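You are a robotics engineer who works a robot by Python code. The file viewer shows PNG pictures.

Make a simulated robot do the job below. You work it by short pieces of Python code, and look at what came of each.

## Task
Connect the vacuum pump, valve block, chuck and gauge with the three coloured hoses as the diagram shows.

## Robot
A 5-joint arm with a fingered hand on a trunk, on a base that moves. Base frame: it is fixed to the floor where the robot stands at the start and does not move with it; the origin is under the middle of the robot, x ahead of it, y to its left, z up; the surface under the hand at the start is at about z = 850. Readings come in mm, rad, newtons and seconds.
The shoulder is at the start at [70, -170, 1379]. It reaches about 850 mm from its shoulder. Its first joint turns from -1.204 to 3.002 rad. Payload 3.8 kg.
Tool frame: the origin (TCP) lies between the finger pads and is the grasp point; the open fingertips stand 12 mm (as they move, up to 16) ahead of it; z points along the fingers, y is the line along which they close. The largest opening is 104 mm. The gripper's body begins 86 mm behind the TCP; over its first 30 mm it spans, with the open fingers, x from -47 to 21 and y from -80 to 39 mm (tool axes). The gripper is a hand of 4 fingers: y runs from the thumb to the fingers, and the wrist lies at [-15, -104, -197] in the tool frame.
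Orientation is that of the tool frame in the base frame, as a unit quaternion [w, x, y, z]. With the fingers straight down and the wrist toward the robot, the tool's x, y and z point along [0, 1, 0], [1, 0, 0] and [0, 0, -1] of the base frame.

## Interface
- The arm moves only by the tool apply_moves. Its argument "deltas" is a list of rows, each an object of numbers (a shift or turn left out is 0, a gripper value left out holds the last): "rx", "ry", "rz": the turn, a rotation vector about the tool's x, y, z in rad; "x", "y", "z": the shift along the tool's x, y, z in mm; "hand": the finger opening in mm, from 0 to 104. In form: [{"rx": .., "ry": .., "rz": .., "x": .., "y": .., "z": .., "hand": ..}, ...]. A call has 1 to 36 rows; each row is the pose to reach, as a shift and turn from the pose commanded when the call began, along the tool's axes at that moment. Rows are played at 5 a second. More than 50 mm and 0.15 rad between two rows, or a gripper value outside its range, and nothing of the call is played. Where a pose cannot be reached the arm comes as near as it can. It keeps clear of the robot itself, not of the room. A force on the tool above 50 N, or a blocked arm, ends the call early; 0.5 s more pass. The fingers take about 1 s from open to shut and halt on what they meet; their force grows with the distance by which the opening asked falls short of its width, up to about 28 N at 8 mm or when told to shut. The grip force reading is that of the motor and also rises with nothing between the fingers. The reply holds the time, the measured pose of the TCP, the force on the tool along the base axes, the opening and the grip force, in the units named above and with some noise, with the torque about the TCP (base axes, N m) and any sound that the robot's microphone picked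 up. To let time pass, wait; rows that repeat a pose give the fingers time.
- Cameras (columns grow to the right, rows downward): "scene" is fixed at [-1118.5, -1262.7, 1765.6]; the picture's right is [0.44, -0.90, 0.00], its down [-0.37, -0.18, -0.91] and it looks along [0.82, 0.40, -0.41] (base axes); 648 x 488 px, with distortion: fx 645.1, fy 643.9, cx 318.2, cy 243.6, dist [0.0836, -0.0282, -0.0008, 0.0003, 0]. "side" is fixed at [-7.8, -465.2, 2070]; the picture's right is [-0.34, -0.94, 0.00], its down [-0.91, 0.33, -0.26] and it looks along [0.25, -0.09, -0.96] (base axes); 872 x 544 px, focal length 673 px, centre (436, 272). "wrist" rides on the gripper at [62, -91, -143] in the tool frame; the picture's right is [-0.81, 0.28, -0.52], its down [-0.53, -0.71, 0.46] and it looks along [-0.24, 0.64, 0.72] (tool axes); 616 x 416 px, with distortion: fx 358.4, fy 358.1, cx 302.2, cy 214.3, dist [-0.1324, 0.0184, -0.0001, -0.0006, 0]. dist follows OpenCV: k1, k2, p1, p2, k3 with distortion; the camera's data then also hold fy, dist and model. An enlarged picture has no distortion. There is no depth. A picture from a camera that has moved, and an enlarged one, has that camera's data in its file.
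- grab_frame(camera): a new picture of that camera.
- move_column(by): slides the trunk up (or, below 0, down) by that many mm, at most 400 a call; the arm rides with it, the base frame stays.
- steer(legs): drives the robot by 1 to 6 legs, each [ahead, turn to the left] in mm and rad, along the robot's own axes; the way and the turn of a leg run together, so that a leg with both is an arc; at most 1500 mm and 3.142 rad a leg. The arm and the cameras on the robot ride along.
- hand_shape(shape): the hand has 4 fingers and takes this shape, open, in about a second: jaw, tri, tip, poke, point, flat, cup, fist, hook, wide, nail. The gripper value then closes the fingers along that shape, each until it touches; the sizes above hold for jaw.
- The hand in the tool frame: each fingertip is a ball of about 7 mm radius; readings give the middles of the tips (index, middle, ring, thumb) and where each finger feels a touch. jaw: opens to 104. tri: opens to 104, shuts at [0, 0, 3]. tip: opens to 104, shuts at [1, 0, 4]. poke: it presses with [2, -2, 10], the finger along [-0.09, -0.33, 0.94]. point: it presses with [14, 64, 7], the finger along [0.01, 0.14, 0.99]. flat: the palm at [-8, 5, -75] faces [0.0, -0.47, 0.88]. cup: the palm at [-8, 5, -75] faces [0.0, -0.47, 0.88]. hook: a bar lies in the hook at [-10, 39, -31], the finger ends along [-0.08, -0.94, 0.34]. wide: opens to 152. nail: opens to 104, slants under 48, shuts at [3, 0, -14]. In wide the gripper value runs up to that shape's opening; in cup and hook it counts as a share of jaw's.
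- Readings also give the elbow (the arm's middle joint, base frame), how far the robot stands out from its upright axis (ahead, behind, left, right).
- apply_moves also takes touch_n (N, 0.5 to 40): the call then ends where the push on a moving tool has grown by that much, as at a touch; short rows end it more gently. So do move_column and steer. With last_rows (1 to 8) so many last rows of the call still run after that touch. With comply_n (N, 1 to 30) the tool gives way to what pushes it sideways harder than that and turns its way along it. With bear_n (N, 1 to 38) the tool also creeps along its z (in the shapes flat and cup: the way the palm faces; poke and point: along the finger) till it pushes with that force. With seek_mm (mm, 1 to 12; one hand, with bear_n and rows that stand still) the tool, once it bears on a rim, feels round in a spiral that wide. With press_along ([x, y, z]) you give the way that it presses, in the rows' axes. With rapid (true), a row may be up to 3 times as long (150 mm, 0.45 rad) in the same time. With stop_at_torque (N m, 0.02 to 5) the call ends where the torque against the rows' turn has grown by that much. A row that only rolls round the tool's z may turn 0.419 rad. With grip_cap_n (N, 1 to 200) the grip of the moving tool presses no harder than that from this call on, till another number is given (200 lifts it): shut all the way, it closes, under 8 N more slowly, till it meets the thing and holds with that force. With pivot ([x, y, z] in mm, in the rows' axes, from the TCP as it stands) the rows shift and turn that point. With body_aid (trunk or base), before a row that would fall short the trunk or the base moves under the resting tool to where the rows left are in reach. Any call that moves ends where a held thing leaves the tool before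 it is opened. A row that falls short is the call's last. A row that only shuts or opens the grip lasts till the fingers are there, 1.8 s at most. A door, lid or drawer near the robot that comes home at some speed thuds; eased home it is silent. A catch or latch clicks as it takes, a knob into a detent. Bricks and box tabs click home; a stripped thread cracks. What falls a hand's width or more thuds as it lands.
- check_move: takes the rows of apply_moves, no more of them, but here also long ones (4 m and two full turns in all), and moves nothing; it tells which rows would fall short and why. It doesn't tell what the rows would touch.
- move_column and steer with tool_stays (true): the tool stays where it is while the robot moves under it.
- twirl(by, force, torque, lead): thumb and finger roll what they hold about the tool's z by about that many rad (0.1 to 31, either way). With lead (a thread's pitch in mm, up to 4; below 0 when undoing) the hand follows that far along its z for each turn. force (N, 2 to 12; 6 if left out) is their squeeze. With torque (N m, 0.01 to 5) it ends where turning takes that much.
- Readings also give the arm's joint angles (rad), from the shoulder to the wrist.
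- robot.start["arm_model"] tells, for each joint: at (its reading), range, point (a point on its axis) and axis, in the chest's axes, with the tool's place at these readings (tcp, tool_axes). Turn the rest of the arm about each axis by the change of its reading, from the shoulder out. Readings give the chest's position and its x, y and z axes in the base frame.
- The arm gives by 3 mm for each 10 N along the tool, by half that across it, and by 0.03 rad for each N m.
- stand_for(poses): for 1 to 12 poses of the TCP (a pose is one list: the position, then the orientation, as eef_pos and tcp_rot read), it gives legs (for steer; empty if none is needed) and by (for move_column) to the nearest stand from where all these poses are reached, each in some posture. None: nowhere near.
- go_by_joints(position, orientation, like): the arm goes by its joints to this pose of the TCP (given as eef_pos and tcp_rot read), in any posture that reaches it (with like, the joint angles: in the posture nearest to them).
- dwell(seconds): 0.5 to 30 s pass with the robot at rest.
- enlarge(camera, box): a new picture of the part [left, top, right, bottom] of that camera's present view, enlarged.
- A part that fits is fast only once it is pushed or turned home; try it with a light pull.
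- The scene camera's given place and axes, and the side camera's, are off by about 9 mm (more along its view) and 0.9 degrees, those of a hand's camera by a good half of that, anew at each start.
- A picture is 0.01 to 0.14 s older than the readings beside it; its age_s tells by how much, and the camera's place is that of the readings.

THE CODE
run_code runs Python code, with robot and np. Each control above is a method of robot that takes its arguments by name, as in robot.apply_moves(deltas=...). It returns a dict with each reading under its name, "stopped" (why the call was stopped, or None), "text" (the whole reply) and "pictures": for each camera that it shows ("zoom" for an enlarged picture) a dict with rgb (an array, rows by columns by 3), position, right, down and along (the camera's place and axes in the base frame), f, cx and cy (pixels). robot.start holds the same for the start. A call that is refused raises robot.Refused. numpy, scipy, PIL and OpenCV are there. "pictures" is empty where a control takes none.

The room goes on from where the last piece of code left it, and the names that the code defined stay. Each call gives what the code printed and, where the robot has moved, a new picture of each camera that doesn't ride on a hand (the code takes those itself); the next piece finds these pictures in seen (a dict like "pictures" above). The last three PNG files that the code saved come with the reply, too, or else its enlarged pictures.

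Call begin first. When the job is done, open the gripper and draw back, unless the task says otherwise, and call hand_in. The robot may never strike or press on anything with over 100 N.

Request:
begin()

```text
The code runs in /workdir/runs/start0.
time_s: 0.0
eef_pos: [360.3, -343.4, 981.6]
tcp_rot: [0.001, 0.707, 0.707, 0.0]
ft_force: [0.6, -0.2, 0.0]
moment: [0.01, 0.01, 0.02]
gripper_width: 103.6
grip_force: 0.1
shape: jaw
fingertips: [[5.0, 57.9, 3.0], [-10.5, 59.6, 4.1], [-27.6, 59.0, 0.5], [-0.4, -59.2, 1.9]]
joint angles: [-0.925, 1.716, 0.0, 2.224, 0.0, -0.651, 1.716]
elbow: [127.1, -506.0, 1383.8]
trunk travel left (down, up): [-832.0, 108.0]
robot x, y, heading: [3.3, -1.5, 0.002]
stands out: [437.0, 272.0, 309.0, 578.0]
chest position: [-0.4, 0.9, 1379.9]
chest axes: [[1.0, 0.0, 0.0], [0.0, 1.0, 0.0003], [0.0, -0.0003, 1.0]]
at 0 s; pictures: scene, side
```

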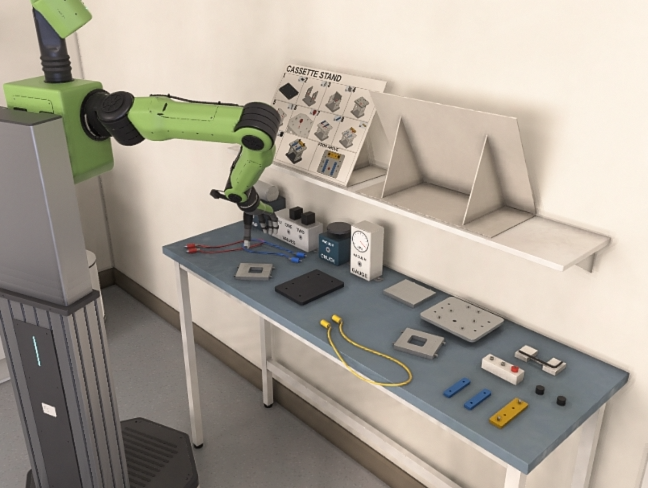

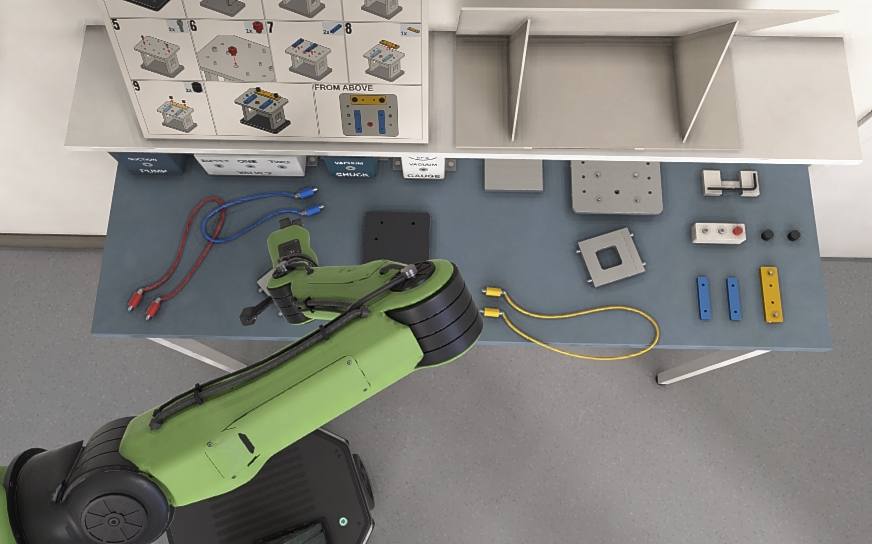

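```python
print(robot.start.keys())
for k,v in robot.start.items():
    if k not in('pictures','text'): print(k,v)
for k,v in robot.start['pictures'].items(): print(k,{a:b for a,b in v.items() if a!='rgb'})
from PIL import Image
def save(p,name): Image.fromarray(p['rgb']).save(name)
r=robot.enlarge(camera='scene',box=[220,150,420,300]); save(r['pictures']['zoom'],'a.png')
r=robot.enlarge(camera='side',box=[90,130,490,380]); save(r['pictures']['zoom'],'b.png')
r=robot.grab_frame(camera='wrist'); save(r['pictures']['wrist'],'c.png')
print({a:b for a,b in r['pictures']['wrist'].items() if a!='rgb'})
```

```text
dict_keys(['stopped', 'text', 'time_s', 'eef_pos', 'tcp_rot', 'ft_force', 'moment', 'gripper_width', 'grip_force', 'shape', 'fingertips', 'joint angles', 'elbow', 'trunk travel left (down, up)', 'robot x, y, heading', 'stands out', 'chest position', 'chest axes', 'pictures', 'arm_model'])
stopped None
time_s 0.0
eef_pos [360.3, -343.4, 981.6]
tcp_rot [0.001, 0.707, 0.707, 0.0]
ft_force [0.6, -0.2, 0.0]
moment [0.01, 0.01, 0.02]
gripper_width 103.6
grip_force 0.1
shape jaw
fingertips [[5.0, 57.9, 3.0], [-10.5, 59.6, 4.1], [-27.6, 59.0, 0.5], [-0.4, -59.2, 1.9]]
joint angles [-0.925, 1.716, 0.0, 2.224, 0.0, -0.651, 1.716]
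elbow [127.1, -506.0, 1383.8]
trunk travel left (down, up) [-832.0, 108.0]
robot x, y, heading [3.3, -1.5, 0.002]
stands out [437.0, 272.0, 309.0, 578.0]
chest position [-0.4, 0.9, 1379.9]
chest axes [[1.0, 0.0, 0.0], [0.0, 1.0, 0.0003], [0.0, -0.0003, 1.0]]
arm_model {'at': [-0.92502, 1.71653, 0.0, 2.22268, 0.0, -0.65171, 1.71653], 'range': [[-1.15192, 2.96706], [-0.40143, 2.56563], [0.0, 0.0], [0.03491, 2.51327], [0.0, 0.0], [-2.00713, 2.00713], [-3.00197, 3.00197]], 'point': [[70.0, -100.1, 0.1], [70.0, -169.2, 0.1], [81.8, -270.0, 9.0], [127.2, -505.1, 6.2], [177.8, -474.0, -68.5], [256.4, -358.4, -201.1], [289.5, -358.4, -245.0]], 'axis': [[0.0, -1.0, 0.0003], [-0.6019, 0.0002, 0.7986], [0.0, 0.0, 0.0], [0.7901, 0.1454, 0.5955], [0.0, 0.0, 0.0], [0.7901, 0.1454, 0.5955], [0.6019, 0.0, -0.7986]], 'slides': [False, False, False, False, False, False, False], 'tcp': [360.9, -343.4, -398.4], 'tool_axes': [[-0.0001, 1.0, -0.0002], [1.0, 0.0001, 0.0001], [0.0001, -0.0002, -1.0]]}
scene {'position': array([-1118.5, -1262.7,  1765.6]), 'right': array([ 0.4394, -0.8983,  0.    ]), 'down': array([-0.3686, -0.1803, -0.9119]), 'along': array([ 0.8192,  0.4007, -0.4103]), 'f': 645.1, 'cx': 318.2, 'cy': 243.6, 'fy': 643.9, 'dist': array([ 0.0836, -0.0282, -0.0008,  0.0003,  0.    ]), 'model': 'radial', 'age_s': 0.08}
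wrist {'position': array([ 271.2, -279.6, 1123.7]), 'right': array([ 0.2748, -0.8097,  0.5185]), 'down': array([-0.7122, -0.5336, -0.4561]), 'along': array([ 0.646 , -0.244 , -0.7234]), 'f': 358.4, 'cx': 302.2, 'cy': 214.3, 'fy': 358.1, 'dist': array([-1.324e-01,  1.840e-02, -1.000e-04, -6.000e-04,  0.000e+00]), 'model': 'radial', 'age_s': 0.055}
side {'position': array([  -7.8, -465.2, 2070. ]), 'right': array([-0.3388, -0.9408,  0.    ]), 'down': array([-0.9074,  0.3268, -0.2642]), 'along': array([ 0.2486, -0.0895, -0.9645]), 'f': 673.1, 'cx': 436.0, 'cy': 272.0, 'age_s': 0.113}
{'position': array([ 271.2, -279.6, 1123.7]), 'right': array([ 0.2748, -0.8097,  0.5185]), 'down': array([-0.7122, -0.5336, -0.4561]), 'along': array([ 0.646 , -0.244 , -0.7234]), 'f': 358.4, 'cx': 302.2, 'cy': 214.3, 'fy': 358.1, 'dist': array([-1.324e-01,  1.840e-02, -1.000e-04, -6.000e-04,  0.000e+00]), 'model': 'radial', 'age_s': 0.055}
at 0 s; pictures: a.png, b.png, c.png
```

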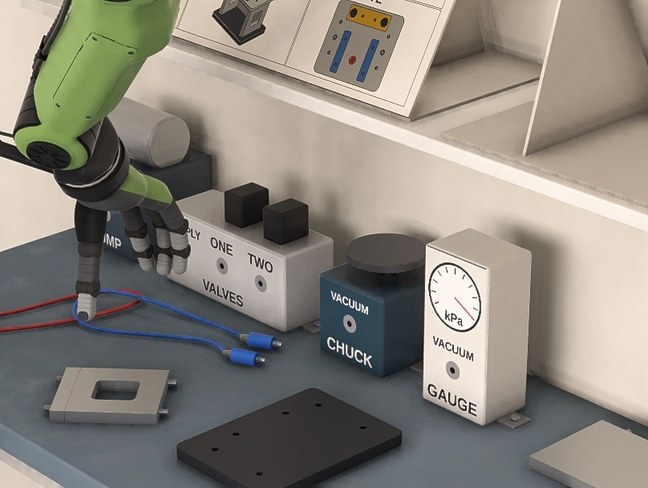

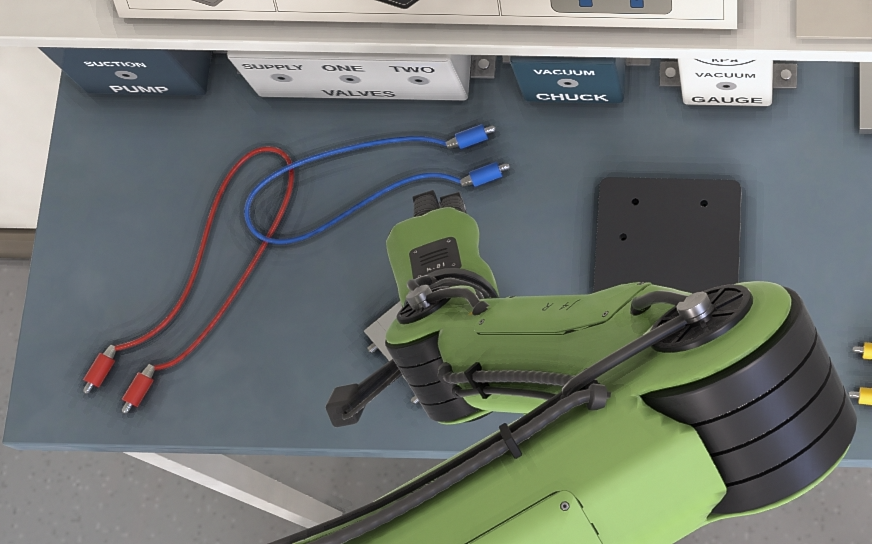

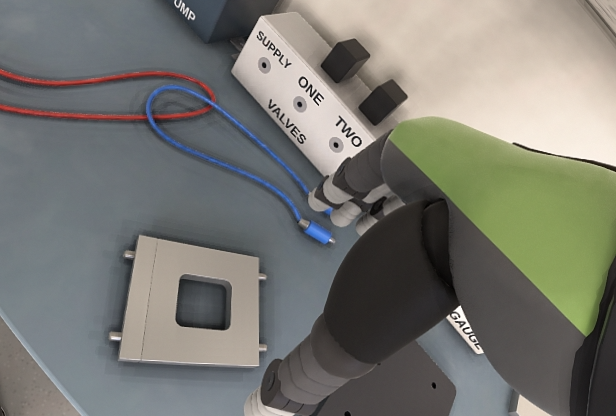

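```python
r=robot.enlarge(camera='scene',box=[220,40,620,340]); save(r['pictures']['zoom'],'a.png')
r=robot.enlarge(camera='side',box=[430,0,872,275]); save(r['pictures']['zoom'],'b.png')
r=robot.enlarge(camera='scene',box=[260,55,420,195]); save(r['pictures']['zoom'],'c.png')
print(robot.start['text'])
```

```text
time_s: 0.0
eef_pos: [360.3, -343.4, 981.6]
tcp_rot: [0.001, 0.707, 0.707, 0.0]
ft_force: [0.6, -0.2, 0.0]
moment: [0.01, 0.01, 0.02]
gripper_width: 103.6
grip_force: 0.1
shape: jaw
fingertips: [[5.0, 57.9, 3.0], [-10.5, 59.6, 4.1], [-27.6, 59.0, 0.5], [-0.4, -59.2, 1.9]]
joint angles: [-0.925, 1.716, 0.0, 2.224, 0.0, -0.651, 1.716]
elbow: [127.1, -506.0, 1383.8]
trunk travel left (down, up): [-832.0, 108.0]
robot x, y, heading: [3.3, -1.5, 0.002]
stands out: [437.0, 272.0, 309.0, 578.0]
chest position: [-0.4, 0.9, 1379.9]
chest axes: [[1.0, 0.0, 0.0], [0.0, 1.0, 0.0003], [0.0, -0.0003, 1.0]]
at 0 s; pictures: a.png, b.png, c.png
```

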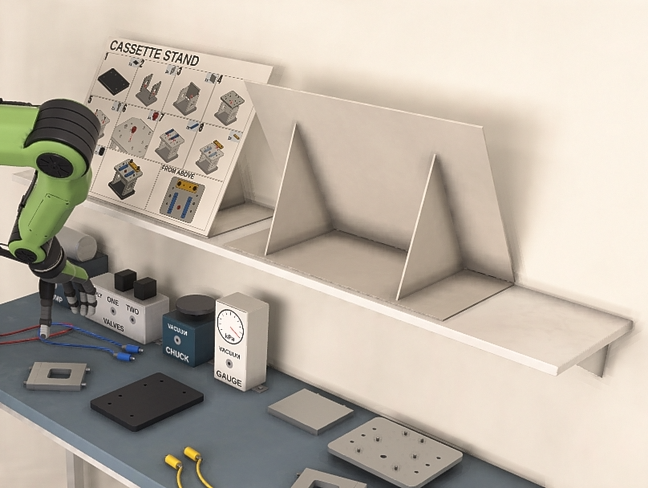

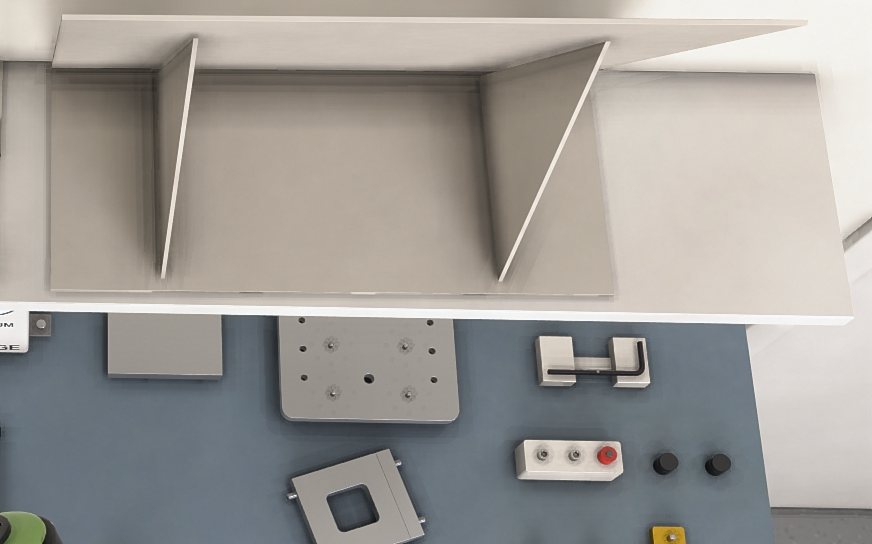

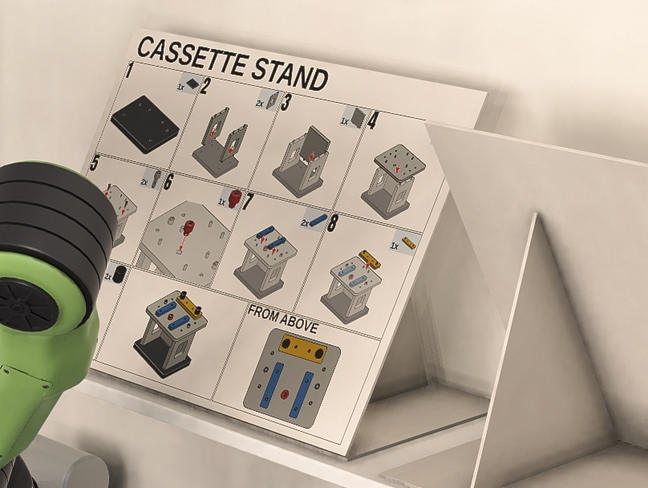

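```python
import cv2
from scipy.spatial.transform import Rotation as Rot
np.set_printoptions(precision=3,suppress=True,linewidth=160)
def Kof(p): return np.array([[p['f'],0,p['cx']],[0,p.get('fy',p['f']),p['cy']],[0,0,1.]])
def ray(p,u,v):
    if 'dist' in p and p['dist'] is not None:
        xy=cv2.undistortPointsIter(np.array([[[u,v]]],float),Kof(p),np.array(p['dist'],float),None,None,(cv2.TERM_CRITERIA_COUNT|cv2.TERM_CRITERIA_EPS,50,1e-9))[0,0]
    else: xy=((u-p['cx'])/p['f'],(v-p['cy'])/p.get('fy',p['f']))
    d=np.array(p['right'])*xy[0]+np.array(p['down'])*xy[1]+np.array(p['along'])
    return np.array(p['position'],float),d/np.linalg.norm(d)
def onz(p,u,v,z):
    o,d=ray(p,u,v); return o+d*(z-o[2])/d[2]
def tri(*obs):
    A=np.zeros((3,3));b=np.zeros(3);rs=[]
    for p,u,v in obs:
        o,d=ray(p,u,v);M=np.eye(3)-np.outer(d,d);A+=M;b+=M@o;rs.append((o,M))
    X=np.linalg.solve(A,b)
    return X,[round(float(np.linalg.norm(M@(X-o))),1) for o,M in rs]
def proj(p,X):
    X=np.atleast_2d(X)-np.array(p['position'])
    C=np.stack([X@p['right'],X@p['down'],X@p['along']],1)
    d=np.array(p['dist'],float) if p.get('dist') is not None else np.zeros(5)
    return cv2.projectPoints(C.astype(float),np.zeros(3),np.zeros(3),Kof(p),d)[0][:,0]
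A=robot.enlarge(camera='scene',box=[220,40,620,340])['pictures']['zoom']
B=robot.enlarge(camera='side',box=[430,0,872,275])['pictures']['zoom']
print({a:b for a,b in A.items() if a!='rgb'})
pts={'topR':((484,126),(806,22)),'topL':((243,82),(62,16)),'baseFR':((443,321),(614,295)),'baseBR':((515,284),(592,72)),'shelfFR':((557,368),(853,317)),'shelfBR':((632,321),(816,74)),'gusR_bot':((398,298),(501,281)),'gusR_top':((435,153),(607,42)),'gusL_top':((295,121),(195,39)),'gusL_bot':((267,254),(163,277))}
P={}
for k,(a,b) in pts.items():
    X,e=tri((A,*a),(B,*b));P[k]=X;print(k,X,e)
S0=robot.start['pictures']['scene'];D0=robot.start['pictures']['side']
for k,a,b in [('benchFL',(163,249),(92,333)),('benchFR',(527,463),(832,348))]:
    X,e=tri((S0,*a),(D0,*b));P[k]=X;print(k,X,e)
```

```text
{'position': array([-1118.5, -1262.7,  1765.6]), 'right': array([ 0.439, -0.898,  0.   ]), 'down': array([-0.369, -0.18 , -0.912]), 'along': array([ 0.819,  0.401, -0.41 ]), 'f': 1054.9, 'cx': 161.5, 'cy': 330.0, 'age_s': 0.08}
topR [  284.834 -1039.031  1441.583] [4.7, 4.7]
topL [ 422.522 -649.607 1444.124] [0.4, 0.4]
baseFR [  245.442 -1025.622  1180.249] [1.4, 1.4]
baseBR [  418.418 -1092.683  1184.106] [2.5, 2.5]
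shelfFR [  171.637 -1185.349  1175.476] [1.4, 1.4]
shelfBR [  361.084 -1258.606  1178.558] [2.7, 2.7]
gusR_bot [ 282.659 -951.172 1186.227] [3.2, 3.2]
gusR_top [ 338.086 -969.751 1385.978] [4.0, 4.0]
gusL_top [ 419.531 -736.275 1391.032] [3.1, 3.1]
gusL_bot [ 367.998 -719.157 1188.324] [2.6, 2.6]
benchFL [401.892  47.327 872.366] [3.0, 3.0]
benchFR [  -72.426 -1195.723   869.725] [1.0, 1.0]
at 0 s; pictures: 008_zoom.png, 009_zoom.png
```

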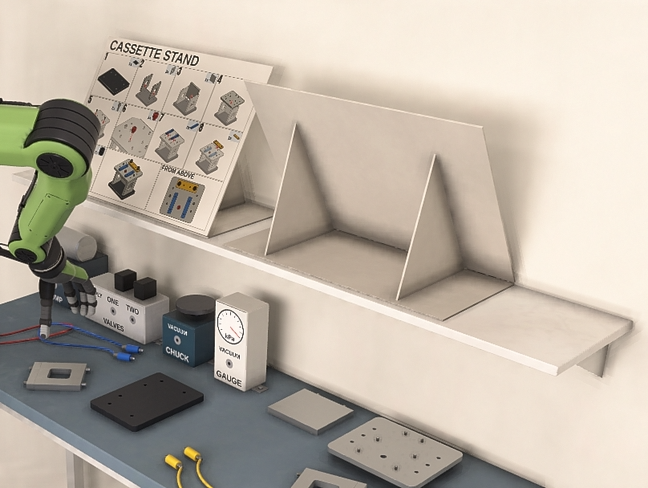

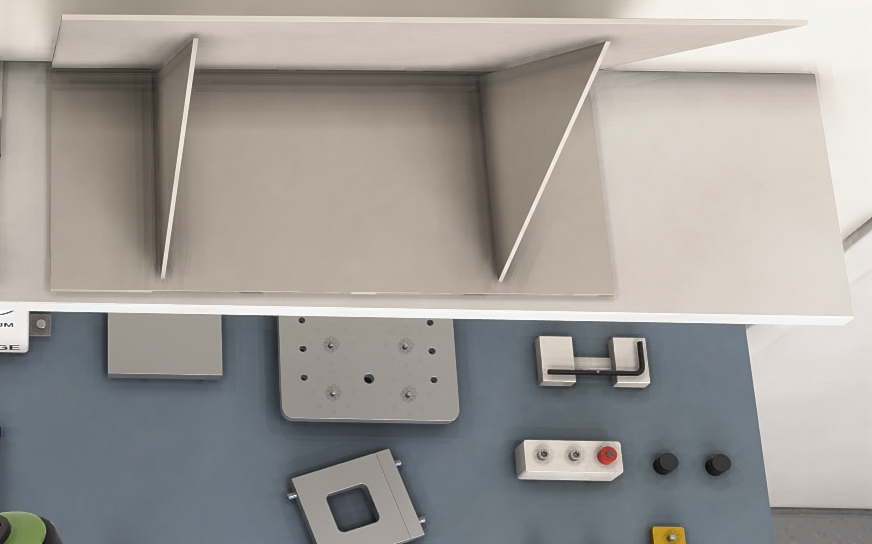

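```python
AM=robot.start['arm_model']
AT=np.array(AM['at']);PT=np.array(AM['point']);AX=np.array(AM['axis']);JI=[0,1,3,5,6]
RNG=np.array(AM['range'])
R0=np.array(AM['tool_axes']).T
U_,_,V_=np.linalg.svd(R0);R0=U_@V_
T0=np.array(AM['tcp'])
def rotv(a,t):
    a=a/np.linalg.norm(a);K=np.array([[0,-a[2],a[1]],[a[2],0,-a[0]],[-a[1],a[0],0]]);return np.eye(3)+np.sin(t)*K+(1-np.cos(t))*K@K
def Rz(t): return np.array([[np.cos(t),-np.sin(t),0],[np.sin(t),np.cos(t),0],[0,0,1.]])
def fk(q5,base=(0,0,0,1379.9)):
    R=Rz(base[2]);t=np.array([base[0],base[1],base[3]],float);pts=[]
    for k,j in enumerate(JI):
        pts.append(R@PT[j]+t)
        Rj=rotv(AX[j],q5[k]-AT[j]);tj=PT[j]-Rj@PT[j]
        t=R@tj+t;R=R@Rj
    return R@T0+t,R@R0,np.array(pts)
def q2R(q): return Rot.from_quat([q[1],q[2],q[3],q[0]]).as_matrix()
def R2q(R):
    q=Rot.from_matrix(R).as_quat();return [float(q[3]),float(q[0]),float(q[1]),float(q[2])]
print(fk(AT[JI]))
print('zero',fk(np.zeros(5)))
A=robot.enlarge(camera='scene',box=[220,150,420,300])['pictures']['zoom']
B=robot.enlarge(camera='side',box=[90,130,490,380])['pictures']['zoom']
W0=robot.grab_frame(camera='wrist')['pictures']['wrist']
TH=np.radians(-20);RB=Rz(TH)
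def toB(X): return RB.T@np.array(X)
for k,a,b,w in [('one',(222,266),(350,79),(300,104)),('two',(261,283),(419,80),(336,145)),('chuck',(349,323),(571,83),None),('gauge',(453,370),(726,86),None),('blue1',(261,342),(471,137),None),('blue2',(243,357),(486,174),(318,233))]:
    X,e=tri((A,*a),(B,*b));print(k,X,toB(X),e)
    if w:
        X,e=tri((A,*a),(B,*b),(W0,*w));print('   w',X,toB(X),e)
        X,e=tri((A,*a),(W0,*w));print('   w+scene',X,toB(X),e)
        X,e=tri((B,*b),(W0,*w));print('   w+side',X,toB(X),e)
for k in P: print(k,toB(P[k]))
```

```text
(array([ 360.9, -343.4,  981.5]), array([[-0.,  1.,  0.],
       [ 1.,  0., -0.],
       [-0.,  0., -1.]]), array([[  70. , -100.1, 1380. ],
       [  70. , -169.2, 1380. ],
       [ 127.2, -505.1, 1386.1],
       [ 256.4, -358.4, 1178.8],
       [ 289.5, -358.4, 1134.9]]))
zero (array([  34.726, -154.407,  536.66 ]), array([[-0.   ,  0.799, -0.602],
       [ 1.   , -0.   , -0.   ],
       [-0.   , -0.602, -0.799]]), array([[  70.   , -100.1  , 1380.   ],
       [  70.017, -169.2  , 1380.008],
       [  99.669, -169.289, 1040.511],
       [  70.012, -169.338,  757.125],
       [  70.016, -169.365,  702.145]]))
one [ 590.218 -318.785  930.507] [663.654 -97.694 930.507] [0.2, 0.2]
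   w [ 597.198 -311.915  916.032] [667.864 -88.85  916.032] [9.9, 5.2, 11.5]
   w+scene [ 597.764 -308.95   915.625] [667.381 -85.87  915.625] [10.4, 10.4]
   w+side [ 611.094 -311.071  893.183] [680.633 -83.304 893.183] [3.1, 3.1]
two [ 570.02  -373.451  930.118] [ 663.371 -155.971  930.118] [0.1, 0.1]
   w [ 578.11  -366.429  914.463] [ 668.572 -146.606  914.463] [10.5, 5.6, 11.7]
   w+scene [ 579.555 -363.106  913.913] [ 668.793 -142.988  913.913] [10.7, 10.7]
   w+side [ 591.339 -367.848  890.951] [ 681.488 -143.414  890.951] [2.7, 2.7]
chuck [ 523.756 -492.684  929.825] [ 660.677 -283.836  929.825] [0.5, 0.5]
gauge [ 479.923 -616.686  925.258] [ 661.899 -415.352  925.258] [1.2, 1.2]
blue1 [ 523.842 -397.22   889.851] [ 628.108 -194.101  889.851] [0.1, 0.1]
blue2 [ 486.004 -398.574  890.452] [ 593.014 -208.314  890.452] [1.2, 1.2]
   w [ 490.847 -392.631  878.878] [ 595.533 -201.073  878.878] [7.3, 6.3, 10.0]
   w+scene [ 490.212 -389.042  879.393] [ 593.709 -197.918  879.393] [8.1, 8.1]
   w+side [ 504.763 -396.49   849.85 ] [ 609.929 -199.939  849.85 ] [1.2, 1.2]
topR [ 623.026 -878.95  1441.583]
topL [ 619.22  -465.92  1444.124]
baseFR [ 581.423 -879.823 1180.249]
baseBR [ 766.904 -883.679 1184.106]
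shelfFR [  566.699 -1055.16   1175.476]
shelfBR [  769.777 -1059.204  1178.558]
gusR_bot [ 590.933 -797.134 1186.227]
gusR_top [ 649.372 -795.636 1385.978]
gusL_top [ 646.051 -548.384 1391.032]
gusL_bot [ 591.771 -549.924 1188.324]
benchFL [361.469 181.928 872.366]
benchFR [  340.903 -1148.383   869.725]
at 0 s; pictures: 010_zoom.png, 011_zoom.png
```

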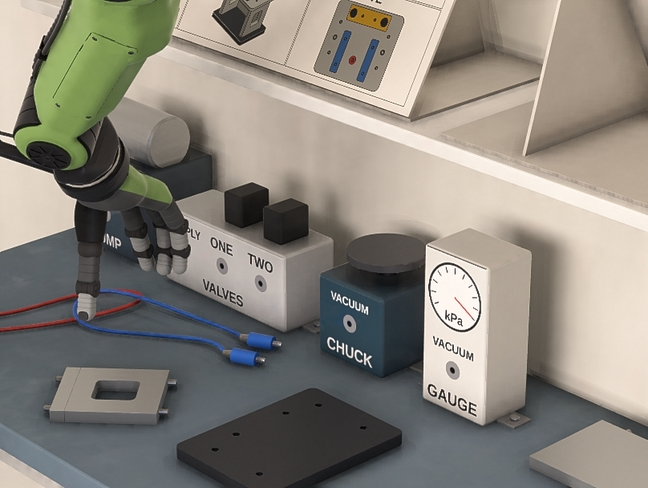

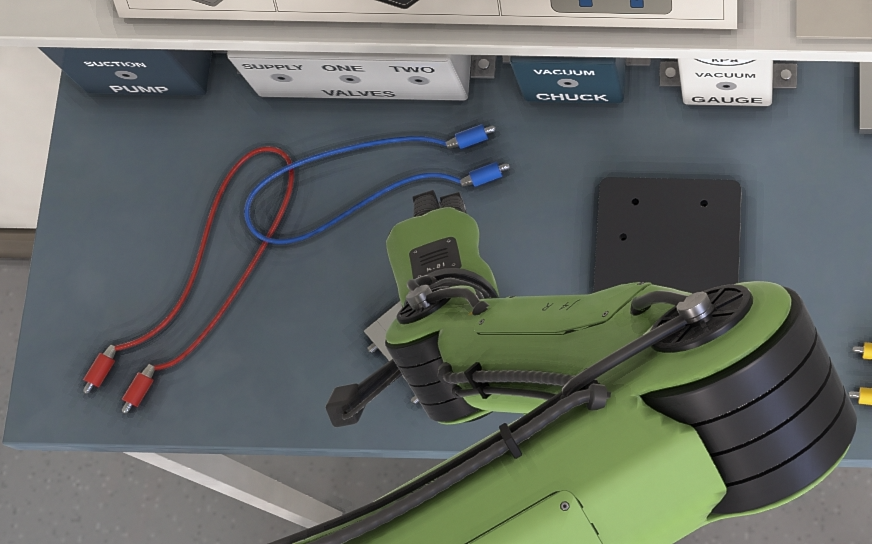

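```python
from scipy.optimize import least_squares, minimize
import time
def fromB(X): return RB@np.array(X,float)
CAMP=np.array([62,-91,-143.])
Wp=robot.start['pictures']['wrist']
Rs=q2R(robot.start['tcp_rot'])
CAMR=Rs.T@np.stack([Wp['right'],Wp['down'],Wp['along']],1); print(CAMR, Rs.T@(Wp['position']-np.array(robot.start['eef_pos'])))
# boxes in bench frame: lo, hi
BOX={'bench':([365,-1165,820],[790,195,850]),'wall':([780,-3000,0],[1500,3000,3000]),'shelf':([575,-1075,1120],[790,260,1148]),
     'easel1':([580,-440,1140],[780,40,1430]),'dev':([675,-460,850],[780,190,1000])}
def sd_box(X,lo,hi):
    c=(np.array(lo)+hi)/2;h=(np.array(hi)-lo)/2;d=np.abs(X-c)-h
    return np.linalg.norm(np.maximum(d,0),axis=1)+np.minimum(d.max(1),0)
def sd_easel2(X):
    # prism: polygon in u,z
    poly=np.array([[590,1145],[785,1145],[635,1420],[625,1415]])
    p=X[:,[0,2]];dm=np.full(len(X),1e9);ins=np.ones(len(X),bool)
    for i in range(4):
        a,b=poly[i],poly[(i+1)%4];e=b-a;t=np.clip((p-a)@e/(e@e),0,1);dm=np.minimum(dm,np.linalg.norm(p-a-t[:,None]*e,axis=1));ins&=(e[0]*(p-a)[:,1]-e[1]*(p-a)[:,0])>0
    d2=np.where(ins,-dm,dm);dv=np.abs(X[:,1]+675)-215
    return np.hypot(np.maximum(d2,0),np.maximum(dv,0))+np.minimum(np.maximum(d2,dv),0)
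HS=np.array([[0,-58,0,12],[-10,60,0,12],[6,60,0,12],[-28,60,0,12],[0,-55,-40,16],[-10,55,-40,25],[-12,20,-90,35],[-12,-40,-100,38],[-15,-70,-150,42],[62,-91,-143,28],[30,-95,-150,20]],float)
def spheres(q,base):
    p,R,J=fk(q,base);S=[];r=[]
    for t in np.linspace(0.2,1,5): S.append(J[1]*(1-t)+J[2]*t);r.append(68)
    for t in np.linspace(0.25,1,5): S.append(J[2]*(1-t)+J[3]*t);r.append(58-13*t)
    S=np.vstack([S,HS[:,:3]@R.T+p]);r=np.r_[r,HS[:,3]]
    return S@RB,r
def clear(q,base,det=False,skip=()):
    S,r=spheres(q,base);d={k:sd_box(S,*v)-r for k,v in BOX.items() if k not in skip};d['easel2']=sd_easel2(S)-r
    if det: return {k:(round(float(v.min())),int(v.argmin())) for k,v in d.items()}
    return np.min(np.array(list(d.values())),0)
QLO=RNG[JI,0];QHI=RNG[JI,1]
print(clear(AT[JI],(0,0,0,1380),True))
def baseB(u,v,h,z):
    X=fromB([u,v,0]);return (X[0],X[1],h+TH,z)
corn=np.array([[635,-466,1412],[635,-880,1412],[780,-466,1150],[780,-880,1150],[707,-675,1280]],float)
nB=np.array([0.875,0,0.485])
def camview(q,base):
    p,R,J=fk(q,base);c=toB(p+R@CAMP);Rc=RB.T@R@CAMR
    C=(corn-c)@Rc;return c,C
def res(x):
    q=x[:5];base=baseB(x[5],x[6],x[7],1470)
    c,C=camview(q,base)
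    d=c-corn[4];ang=np.arcsin(d@nB/np.linalg.norm(d))
    xy=C[:,:2]/np.maximum(C[:,2:],20)
    out=[3*max(0,0.55-ang),*(2*np.maximum(0,np.abs(xy[:,0])-0.75)),*(2*np.maximum(0,np.abs(xy[:,1])-0.5)),*(np.maximum(0,50-C[:,2])/50),*(np.maximum(0,55-clear(q,base))/10),x[7]*0.05,(x[5]-100)/3000]
    return np.array(out)
rng=np.random.default_rng(0);sol=[];t0=time.time()
lo=np.r_[QLO+0.1,-50,-900,-0.6];hi=np.r_[QHI-0.1,230,-100,0.8]
for i in range(25):
    x0=lo+(hi-lo)*rng.random(8);x0[0]=rng.uniform(1,2.3);x0[1]=rng.uniform(-.2,.8)
    s=least_squares(res,x0,bounds=(lo,hi),x_scale=[1]*5+[300,300,1],max_nfev=60);sol.append((s.cost,s.x))
sol.sort(key=lambda a:a[0])
for c,x in sol[:10]:
    base=baseB(*x[5:8],1470);cc,C=camview(x[:5],base);print(round(c,4),x,cc,(C[:,:2]/C[:,2:]).round(2).tolist())
print(time.time()-t0)
```

```text
[[-0.81  -0.533 -0.243]
 [ 0.276 -0.713  0.645]
 [-0.517  0.456  0.725]] [  63.599  -88.899 -142.316]
{'bench': (120, 10), 'wall': (243, 15), 'shelf': (72, 16), 'easel1': (87, 16), 'dev': (140, 15), 'easel2': (251, 6)}
0.0254 [   2.066    0.044    0.179   -1.843    1.45   115.625 -176.096   -0.357] [ 697.08  -572.741 1792.78 ] [[0.17, 0.52], [0.42, -0.51], [-0.1, 0.3], [0.08, -0.3], [0.11, -0.02]]
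0.0357 [   1.97     0.557    0.263   -1.903    1.024   38.817 -175.843    0.09 ] [ 694.988 -593.079 1721.938] [[-0.04, 0.55], [0.77, -0.53], [-0.19, 0.17], [0.24, -0.39], [0.15, -0.08]]
0.1043 [   1.361    1.377    0.905   -1.847    1.328  -48.432 -113.026    0.796] [ 696.84  -458.364 1665.332] [[0.3, 0.58], [0.4, -0.55], [-0.16, 0.48], [0.04, -0.2], [0.1, -0.01]]
0.1261 [   1.91    -0.204    0.632   -1.824    2.368    9.54  -895.79     0.346] [ 641.229 -744.429 1832.977] [[0.24, 0.44], [0.7, -0.53], [0.14, 0.15], [0.37, -0.44], [0.32, -0.07]]
0.1387 [   1.748   -0.093    0.817   -1.887    1.65   114.29  -141.438   -0.508] [ 652.028 -547.685 1789.046] [[0.42, 0.55], [0.42, -0.54], [0.14, 0.4], [0.18, -0.23], [0.25, 0.01]]
0.1546 [   1.795    0.471    0.768   -1.89     1.613   -1.854 -206.066    0.095] [ 644.212 -596.321 1790.031] [[0.38, 0.58], [0.49, -0.58], [0.13, 0.35], [0.21, -0.28], [0.27, -0.0]]
0.4666 [   1.94    -0.284    0.501   -1.907   -2.172   20.155 -865.151    0.243] [ 579.472 -799.494 1745.499] [[0.44, -0.27], [-0.75, -0.57], [0.09, -0.19], [-0.59, -0.32], [-0.14, -0.3]]
0.8038 [   1.959    0.104    1.415    1.907    0.213  230.    -102.014    0.8  ] [ 527.64    21.955 1887.785] [[0.72, -0.21], [0.68, 0.15], [0.92, -0.54], [0.82, -0.11], [0.78, -0.15]]
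214.014 [  -0.032   -0.301    1.742    1.048   -0.632  229.087 -213.839   -0.598] [ 583.056 -497.337 1191.557] [[-0.24, -0.8], [-0.39, 0.59], [2.56, 0.69], [-2.45, 2.65], [-1.12, 0.58]]
282.91 [  -0.321    1.422    1.991    1.157   -1.253  102.081 -454.119    0.256] [ 601.423 -701.495 1319.089] [[-0.64, 0.24], [-0.35, -0.85], [-2.99, -2.07], [0.3, 0.41], [3.38, 0.96]]
22.778245449066162
at 0 s; pictures: none, as the robot has not moved
```

```python
def res2(x):
    q=x[:5];base=baseB(x[5],x[6],x[7],1480)
    c,C=camview(q,base)
    d=c-corn[4];ang=np.arcsin(d@nB/np.linalg.norm(d))
    xy=C[:,:2]/np.maximum(C[:,2:],20)
    out=[3*max(0,0.5-ang),*(2*np.maximum(0,np.abs(xy[:,0])-0.75)),*(2*np.maximum(0,np.abs(xy[:,1])-0.52)),*(np.maximum(0,50-C[:,2])/50),*(np.maximum(0,55-clear(q,base))/10),x[7]*0.2,(x[5]-60)/1000]
    return np.array(out)
lo=np.r_[QLO+0.1,-50,-900,-0.6];hi=np.r_[QHI-0.06,230,-50,0.8];lo[2]=0.4;lo[3]=-1.95
s=least_squares(res2,[1.97,0.557,0.45,-1.9,1.024,38,-175,0.09],bounds=(lo,hi),x_scale=[1]*5+[300,300,1],max_nfev=100)
x=s.x;base=baseB(*x[5:8],1480);cc,C=camview(x[:5],base);print(round(s.cost,4),x,cc,(C[:,:2]/C[:,2:]).round(2).tolist(),clear(x[:5],base,True))
print(spheres(x[:5],base)[0])
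XV=x.copy()
q0=AT[JI]
for way in ([q0,XV[:5]],[q0,np.array([-0.6,1.716,2.4,-0.65,1.716]),np.array([0.8,1.4,2.3,-1.2,1.4]),np.array([2.0,0.8,1.5,-1.5,1.1]),XV[:5]]):
  print()
  for a,b in zip(way[:-1],way[1:]):
    for t in np.linspace(0,1,6):
        q=a+(b-a)*t;bb=baseB(0,-150,0,1480);print(q,toB(fk(q,bb)[0]),round(clear(q,bb).min()))
```

```text
0.0035 [   1.899    0.341    0.401   -1.95     1.215   46.871 -189.587   -0.052] [ 696.981 -574.819 1750.941] [[0.04, 0.53], [0.61, -0.53], [-0.17, 0.22], [0.16, -0.36], [0.12, -0.06]] {'bench': (618, 0), 'wall': (55, 19), 'shelf': (368, 13), 'easel1': (177, 10), 'dev': (537, 13), 'easel2': (105, 13)}
[[ 165.403 -387.892 1506.414]
 [ 222.802 -413.594 1532.687]
 [ 280.202 -439.295 1558.96 ]
 [ 337.601 -464.996 1585.233]
 [ 395.    -490.697 1611.506]
 [ 447.798 -516.224 1651.941]
 [ 487.396 -535.37  1682.267]
 [ 526.994 -554.515 1712.593]
 [ 566.592 -573.66  1742.919]
 [ 606.19  -592.805 1773.245]
 [ 686.925 -516.466 1603.037]
 [ 697.954 -612.081 1534.043]
 [ 712.979 -612.622 1539.515]
 [ 681.05  -611.471 1527.888]
 [ 675.568 -542.147 1631.681]
 [ 685.212 -631.257 1567.133]
 [ 662.432 -631.78  1623.788]
 [ 649.08  -588.801 1664.709]
 [ 626.226 -593.356 1718.243]
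 [ 696.981 -574.819 1750.941]
 [ 664.159 -574.551 1747.525]]

[-0.925  1.717  2.223 -0.652  1.717] [ 360.9 -493.4 1081.6] 134
[-0.36   1.441  1.858 -0.911  1.616] [ 506.079 -714.328 1223.832] 40
[ 0.205  1.166  1.494 -1.171  1.516] [ 508.531 -852.703 1297.982] 81
[ 0.77   0.891  1.13  -1.431  1.416] [ 552.357 -840.815 1294.119] 32
[ 1.335  0.616  0.765 -1.69   1.315] [ 655.554 -693.583 1372.077] -36
[ 1.899  0.341  0.401 -1.95   1.215] [ 668.623 -489.808 1570.806] 81

[-0.925  1.717  2.223 -0.652  1.717] [ 360.9 -493.4 1081.6] 134
[-0.86   1.716  2.258 -0.651  1.716] [ 380.265 -477.158 1104.518] 117
[-0.795  1.716  2.294 -0.651  1.716] [ 397.525 -461.147 1128.695] 105
[-0.73   1.716  2.329 -0.651  1.716] [ 412.582 -445.385 1153.925] 90
[-0.665  1.716  2.365 -0.65   1.716] [ 425.359 -429.893 1179.995] 82
[-0.6    1.716  2.4   -0.65   1.716] [ 435.797 -414.691 1206.682] 71
[-0.6    1.716  2.4   -0.65   1.716] [ 435.797 -414.691 1206.682] 71
[-0.32   1.653  2.38  -0.76   1.653] [ 504.947 -447.806 1311.26 ] 14
[-0.04  1.59  2.36 -0.87  1.59] [ 539.683 -481.264 1429.372] 48
[ 0.24   1.526  2.34  -0.98   1.526] [ 539.358 -514.082 1549.091] 101
[ 0.52   1.463  2.32  -1.09   1.463] [ 507.38  -545.272 1659.918] 201
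[ 0.8  1.4  2.3 -1.2  1.4] [ 450.038 -573.879 1754.036] 306
[ 0.8  1.4  2.3 -1.2  1.4] [ 450.038 -573.879 1754.036] 306
[ 1.04  1.28  2.14 -1.26  1.34] [ 419.154 -640.858 1806.856] 332
[ 1.28  1.16  1.98 -1.32  1.28] [ 392.437 -693.963 1843.015] 351
[ 1.52  1.04  1.82 -1.38  1.22] [ 374.946 -728.269 1872.575] 317
[ 1.76  0.92  1.66 -1.44  1.16] [ 364.458 -740.57  1905.589] 299
[ 2.   0.8  1.5 -1.5  1.1] [ 353.149 -729.669 1948.147] 307
[ 2.   0.8  1.5 -1.5  1.1] [ 353.149 -729.669 1948.147] 307
[ 1.98   0.708  1.28  -1.59   1.123] [ 462.797 -718.295 1894.479] 284
[ 1.96   0.616  1.06  -1.68   1.146] [ 555.377 -682.473 1823.689] 201
[ 1.94   0.525  0.841 -1.77   1.169] [ 623.008 -627.702 1741.563] 126
[ 1.92   0.433  0.621 -1.86   1.192] [ 661.082 -560.998 1654.907] 86
[ 1.899  0.341  0.401 -1.95   1.215] [ 668.623 -489.808 1570.806] 81
at 0 s; pictures: none, as the robot has not moved
```

```python
LAST=dict(robot.start)
def upd(r):
    for k,v in r.items():
        if k not in('pictures',): LAST[k]=v
    return r
def st(r=None):
    r=r or LAST
    print('t',r.get('time_s'),'stop',r.get('stopped'),'posB',toB(r['eef_pos']).round(1),'F_B',toB(r['ft_force']).round(1),'M',r['moment'],'w',r['gripper_width'],'g',r['grip_force'],'q',np.array(r['joint angles'])[JI],'baseB',curbaseB(r))
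def curq(): return np.array(LAST['joint angles'])[JI]
def curbase(r=None):
    r=r or LAST;c=r['chest position'];a=r['chest axes'][0];return (c[0],c[1],float(np.arctan2(a[1],a[0])),c[2])
def curbaseB(r=None):
    b=curbase(r);X=toB([b[0],b[1],0]);return np.array([X[0],X[1],b[2]-TH,b[3]])
def curpose(): return np.array(LAST['eef_pos'],float),q2R(LAST['tcp_rot'])
r=upd(robot.move_column(by=100));st()
r=upd(robot.steer(legs=[[-200,0]]));st()
print(r['text'])
```

```text
t 1.7 stop None posB [ 456.7 -201.6 1079.8] F_B [-0.1 -0.1  0. ] M [0.0, 0.0, -0.01] w 103.6 g 0.0 q [-0.925  1.714  2.22  -0.649  1.714] baseB [   0.607   -1.375    0.349 1478.9  ]
t 3.8 stop None posB [ 264.8 -268.2 1081.2] F_B [ 0.5 -0.7  0.2] M [0.03, -0.04, 0.02] w 103.6 g 0.0 q [-0.925  1.716  2.222 -0.651  1.716] baseB [-193.603  -69.508    0.354 1479.6  ]
time_s: 3.8
eef_pos: [157.1, -342.6, 1081.2]
tcp_rot: [0.001, 0.706, 0.708, 0.0]
ft_force: [0.2, -0.8, 0.2]
moment: [0.03, -0.04, 0.02]
gripper_width: 103.6
grip_force: 0.0
shape: jaw
fingertips: [[5.0, 57.9, 3.0], [-10.5, 59.6, 4.1], [-27.6, 59.0, 0.5], [-0.4, -59.2, 1.9]]
joint angles: [-0.925, 1.716, 0.0, 2.222, 0.0, -0.651, 1.716]
elbow: [-73.8, -507.6, 1485.4]
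trunk travel left (down, up): [-932.0, 8.0]
robot x, y, heading: [-202.3, -0.6, 0.001]
stands out: [435.0, 272.0, 309.0, 578.0]
chest position: [-205.7, 0.9, 1479.6]
chest axes: [[1.0, 0.0046, 0.0018], [-0.0046, 1.0, 0.0002], [-0.0018, -0.0002, 1.0]]
at 4 s; pictures: scene, side
```

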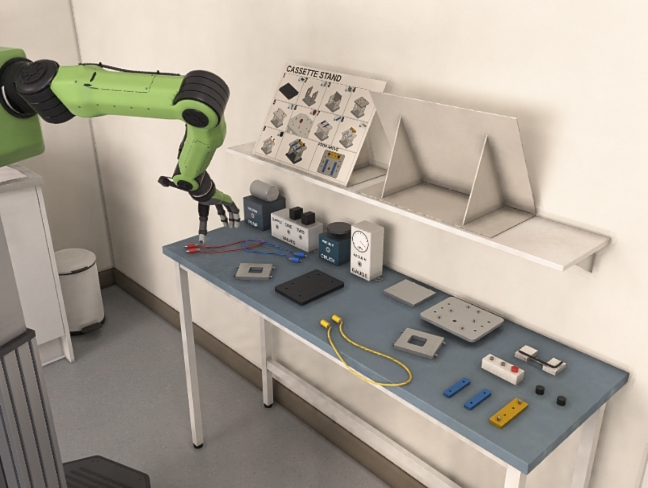

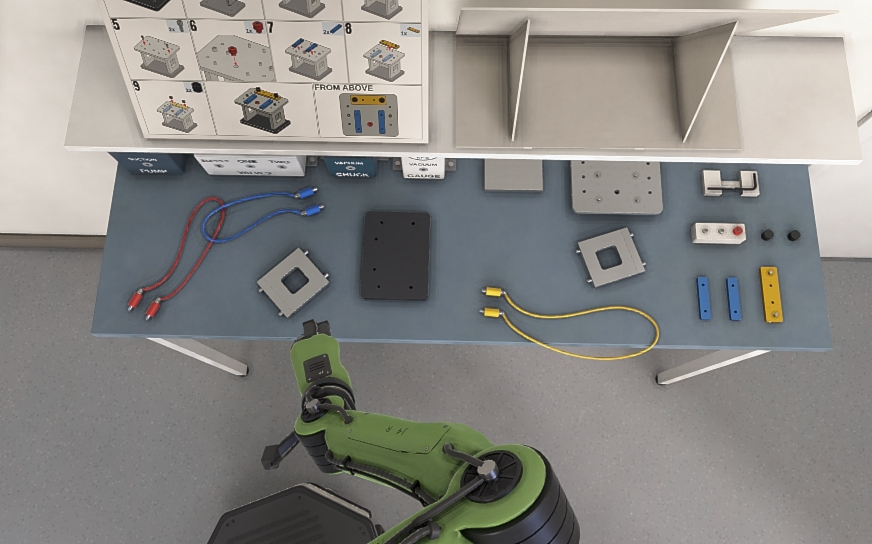

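```python
REF={k:dict(v) for k,v in seen.items()}
save(REF['side'],'ref_side.png');save(REF['scene'],'ref_scene.png')
WPICS=[]
def wrist(name=None):
    r=robot.grab_frame(camera='wrist');p=r['pictures']['wrist'];upd(r) if 'eef_pos' in r else None
    p=dict(p);p['tcp']=curpose();p['q']=curq();p['base']=curbase();WPICS.append(p)
    if name: save(p,name)
    return p
w=wrist('a.png')
def rows_from(poses,hand=None,ref=None):
    p0,Rr=ref or curpose();rows=[]
    for i,(p,R) in enumerate(poses):
        d=Rr.T@(p-p0);rv=Rot.from_matrix(Rr.T@R).as_rotvec()
        row=dict(x=float(d[0]),y=float(d[1]),z=float(d[2]),rx=float(rv[0]),ry=float(rv[1]),rz=float(rv[2]))
        if hand is not None: row['hand']=float(hand[i] if np.ndim(hand) else hand)
        rows.append(row)
    return rows
def qpath(qa,qb,base,dmm=35,drad=0.1):
    n=1
    while True:
        ps=[fk(qa+(qb-qa)*t,base)[:2] for t in np.linspace(0,1,n+1)]
        ok=all(np.linalg.norm(a[0]-b[0])<dmm and Rot.from_matrix(a[1].T@b[1]).magnitude()<drad for a,b in zip(ps[:-1],ps[1:]))
        if ok: return ps[1:]
        n+=1
def minclear(qa,qb,base,skip=()):
    return min(clear(qa+(qb-qa)*t,base,skip=skip).min() for t in np.linspace(0,1,20))
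r=upd(robot.steer(legs=[[0,-0.81]]));st()
way=[curq(),np.array([-0.6,1.716,2.35,-0.65,1.716]),np.array([0.8,1.2,2.0,-1.2,1.4]),np.array([1.7,0.6,1.2,-1.7,1.2])]
b=curbase()
for a,c in zip(way[:-1],way[1:]): print(minclear(a,c,b),len(qpath(a,c,b)),fk(c,b)[0])
print(fk(curq(),b)[0],LAST['eef_pos'])
print(robot.check_move(deltas=rows_from(qpath(way[0],way[1],b)+qpath(way[1],way[2],b)))['text'])
```

```text
t 6.5 stop None posB [ -28.8 -542.5 1080.2] F_B [1.  0.4 0.5] M [0.01, 0.02, 0.03] w 103.6 g 0.1 q [-0.925  1.714  2.22  -0.651  1.714] baseB [-190.159  -70.489   -0.481 1479.7  ]
393.4539495120678 5 [-111.995 -524.391 1202.279]
427.7052347979033 20 [-238.146 -739.737 1688.579]
571.1493134118328 13 [-167.881 -798.455 1730.256]
[-213.461 -500.054 1080.764] [-212.6, -499.9, 1080.2]
every row is in reach
fingertips at the last pose, as now bent (base frame): [[-261.0, -760.0, 1739.0], [-275.0, -764.0, 1730.0], [-290.0, -764.0, 1721.0], [-210.0, -720.0, 1641.0]]
at 6 s; pictures: scene, side, ref_side.png, ref_scene.png, a.png
```

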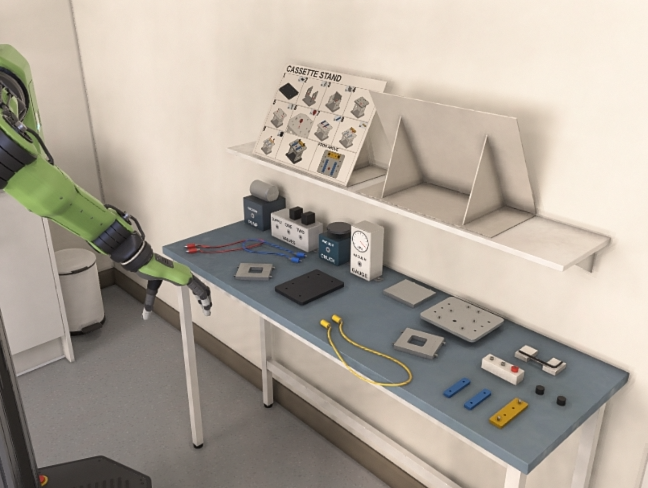

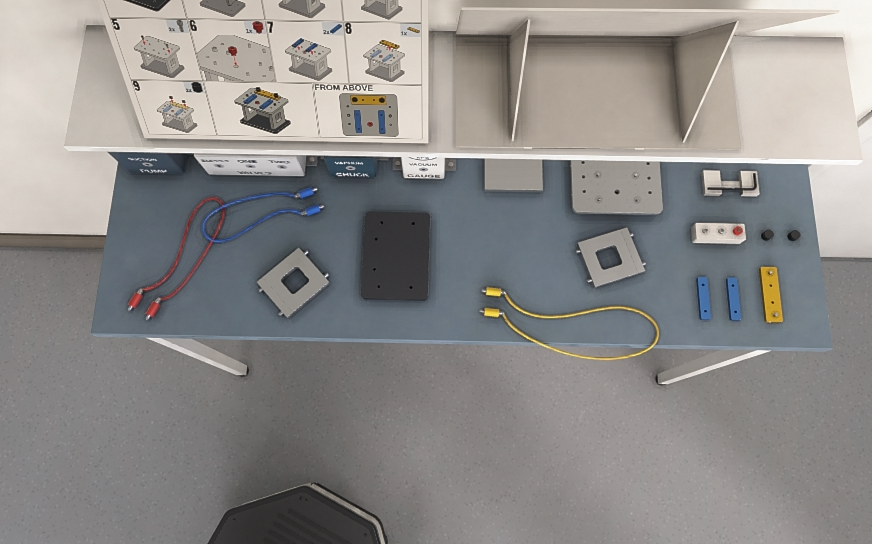

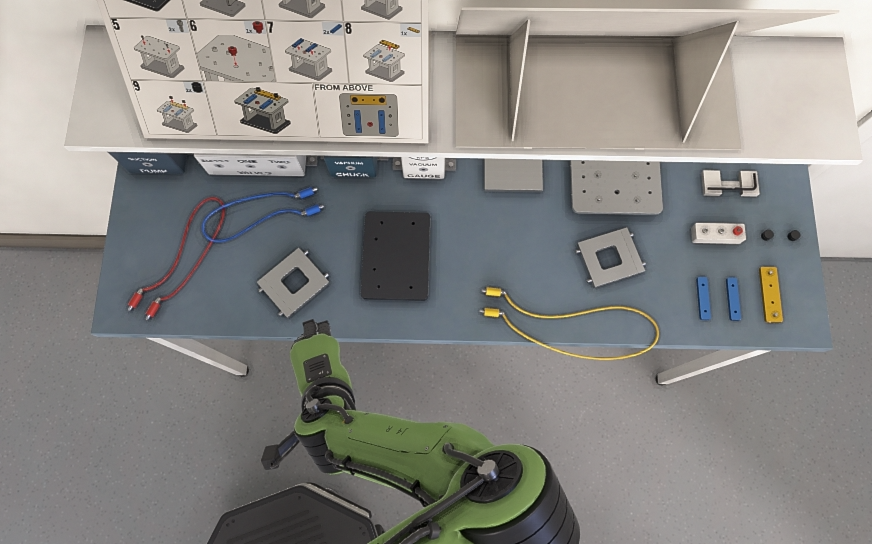

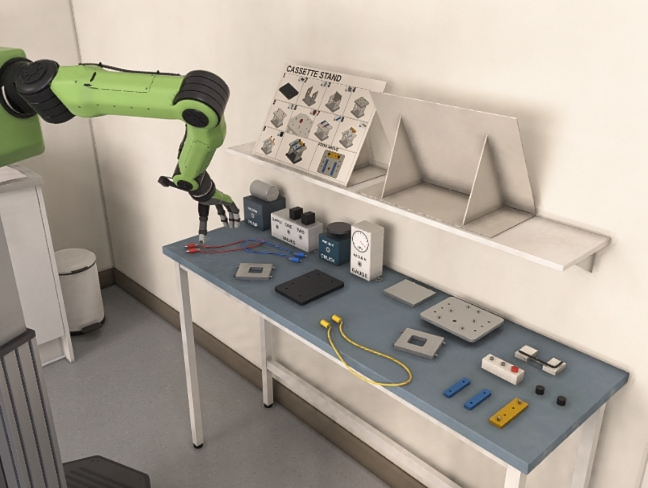

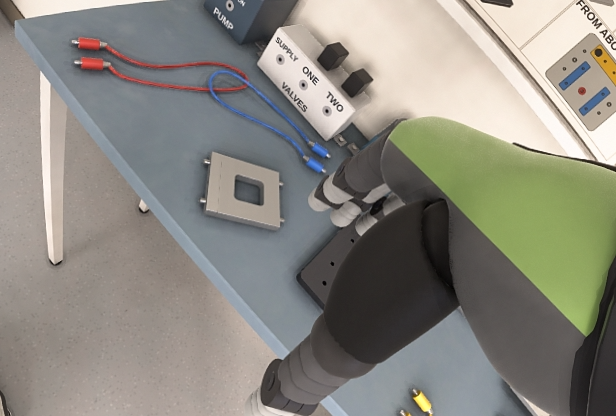

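```python
def play(poses,hand=None,**kw):
    r=None
    for i in range(0,len(poses),36):
        h=hand[i:i+36] if (hand is not None and np.ndim(hand)) else hand
        r=upd(robot.apply_moves(deltas=rows_from(poses[i:i+36],h),**kw))
        if r['stopped']: print('STOPPED',r['stopped']);break
    return r
def moveq(qt,**kw):
    b=curbase();return play(qpath(curq(),np.array(qt,float),b),**kw)
for q in way[1:]:
    r=moveq(q);st()
    if r['stopped']:break
print(r['text'])
ims=[]
for s,hw in [('fist',None),('flat',None),('tri',30),('tip',30),('jaw',30),('nail',30)]:
    r=upd(robot.hand_shape(shape=s))
    if hw: r=upd(robot.apply_moves(deltas=[{'hand':hw}]))
    print(s,r['fingertips'],r['gripper_width']);ims.append(wrist()['rgb'])
Image.fromarray(np.vstack([np.hstack(ims[0:2]),np.hstack(ims[2:4]),np.hstack(ims[4:6])])).save('a.png')
```

```text
t 7.9 stop None posB [  73.7 -530.3 1202. ] F_B [-0.   0.1  0.4] M [0.03, 0.01, 0.04] w 104.0 g 0.1 q [-0.599  1.705  2.356 -0.658  1.705] baseB [-190.732  -70.378   -0.48  1479.7  ]
t 12.5 stop None posB [  33.9 -776.2 1689.9] F_B [ 1.1 -0.2  0.6] M [-0.02, -0.01, 0.01] w 104.0 g 0.0 q [ 0.836  1.161  1.984 -1.192  1.349] baseB [-191.09   -71.147   -0.48  1477.8  ]
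t 16.2 stop None posB [ 110.  -808.4 1727.7] F_B [-0.5  0.   1.2] M [0.02, -0.01, -0.01] w 104.0 g 0.0 q [ 1.698  0.607  1.21  -1.709  1.197] baseB [-191.372  -71.25    -0.48  1477.8  ]
time_s: 16.2
eef_pos: [-173.1, -797.3, 1727.7]
tcp_rot: [0.171, 0.803, -0.298, 0.487]
ft_force: [-0.5, 0.2, 1.2]
moment: [0.02, -0.01, -0.01]
gripper_width: 104.0
grip_force: 0.0
shape: jaw
fingertips: [[5.0, 57.9, 3.0], [-10.5, 59.6, 4.1], [-27.6, 59.0, 0.5], [-0.4, -59.2, 1.9]]
joint angles: [1.698, 0.607, 0.0, 1.21, 0.0, -1.709, 1.197]
elbow: [-237.3, -500.0, 1543.9]
joints allow a turn about the tool's z of: [0.0, 0.0]
trunk travel left (down, up): [-932.0, 8.0]
robot x, y, heading: [-200.1, -1.2, -0.832]
stands out: [631.0, 272.0, 309.0, 597.0]
chest position: [-204.2, -1.5, 1477.8]
chest axes: [[0.6754, -0.7374, 0.0], [0.7374, 0.6754, 0.0004], [-0.0003, -0.0003, 1.0]]
fist [[5.8, -6.3, -56.2], [-10.6, -8.4, -51.8], [-25.3, -10.7, -56.2], [21.0, 20.5, -17.8]] 0.1
flat [[11.8, 93.9, -21.7], [-11.1, 102.8, -15.0], [-31.9, 89.3, -14.7], [44.0, 54.9, -46.0]] 96.0
tri [[8.7, 21.2, 4.7], [-9.4, 22.1, 4.3], [-24.9, -6.1, -55.3], [0.5, -21.4, 3.0]] 28.7
tip [[1.2, 16.2, 3.2], [-8.9, -3.0, -48.1], [-25.0, -6.9, -55.5], [0.4, -14.9, 2.0]] 26.3
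jaw [[5.8, 19.9, 3.4], [-10.7, 22.3, 3.0], [-27.5, 22.9, 0.1], [0.3, -17.8, 2.5]] 29.6
nail [[1.6, 21.5, -13.5], [-8.9, -4.2, -47.0], [-25.2, -7.4, -55.8], [1.8, -23.1, -15.3]] 29.8
at 30 s; pictures: scene, side, a.png
```

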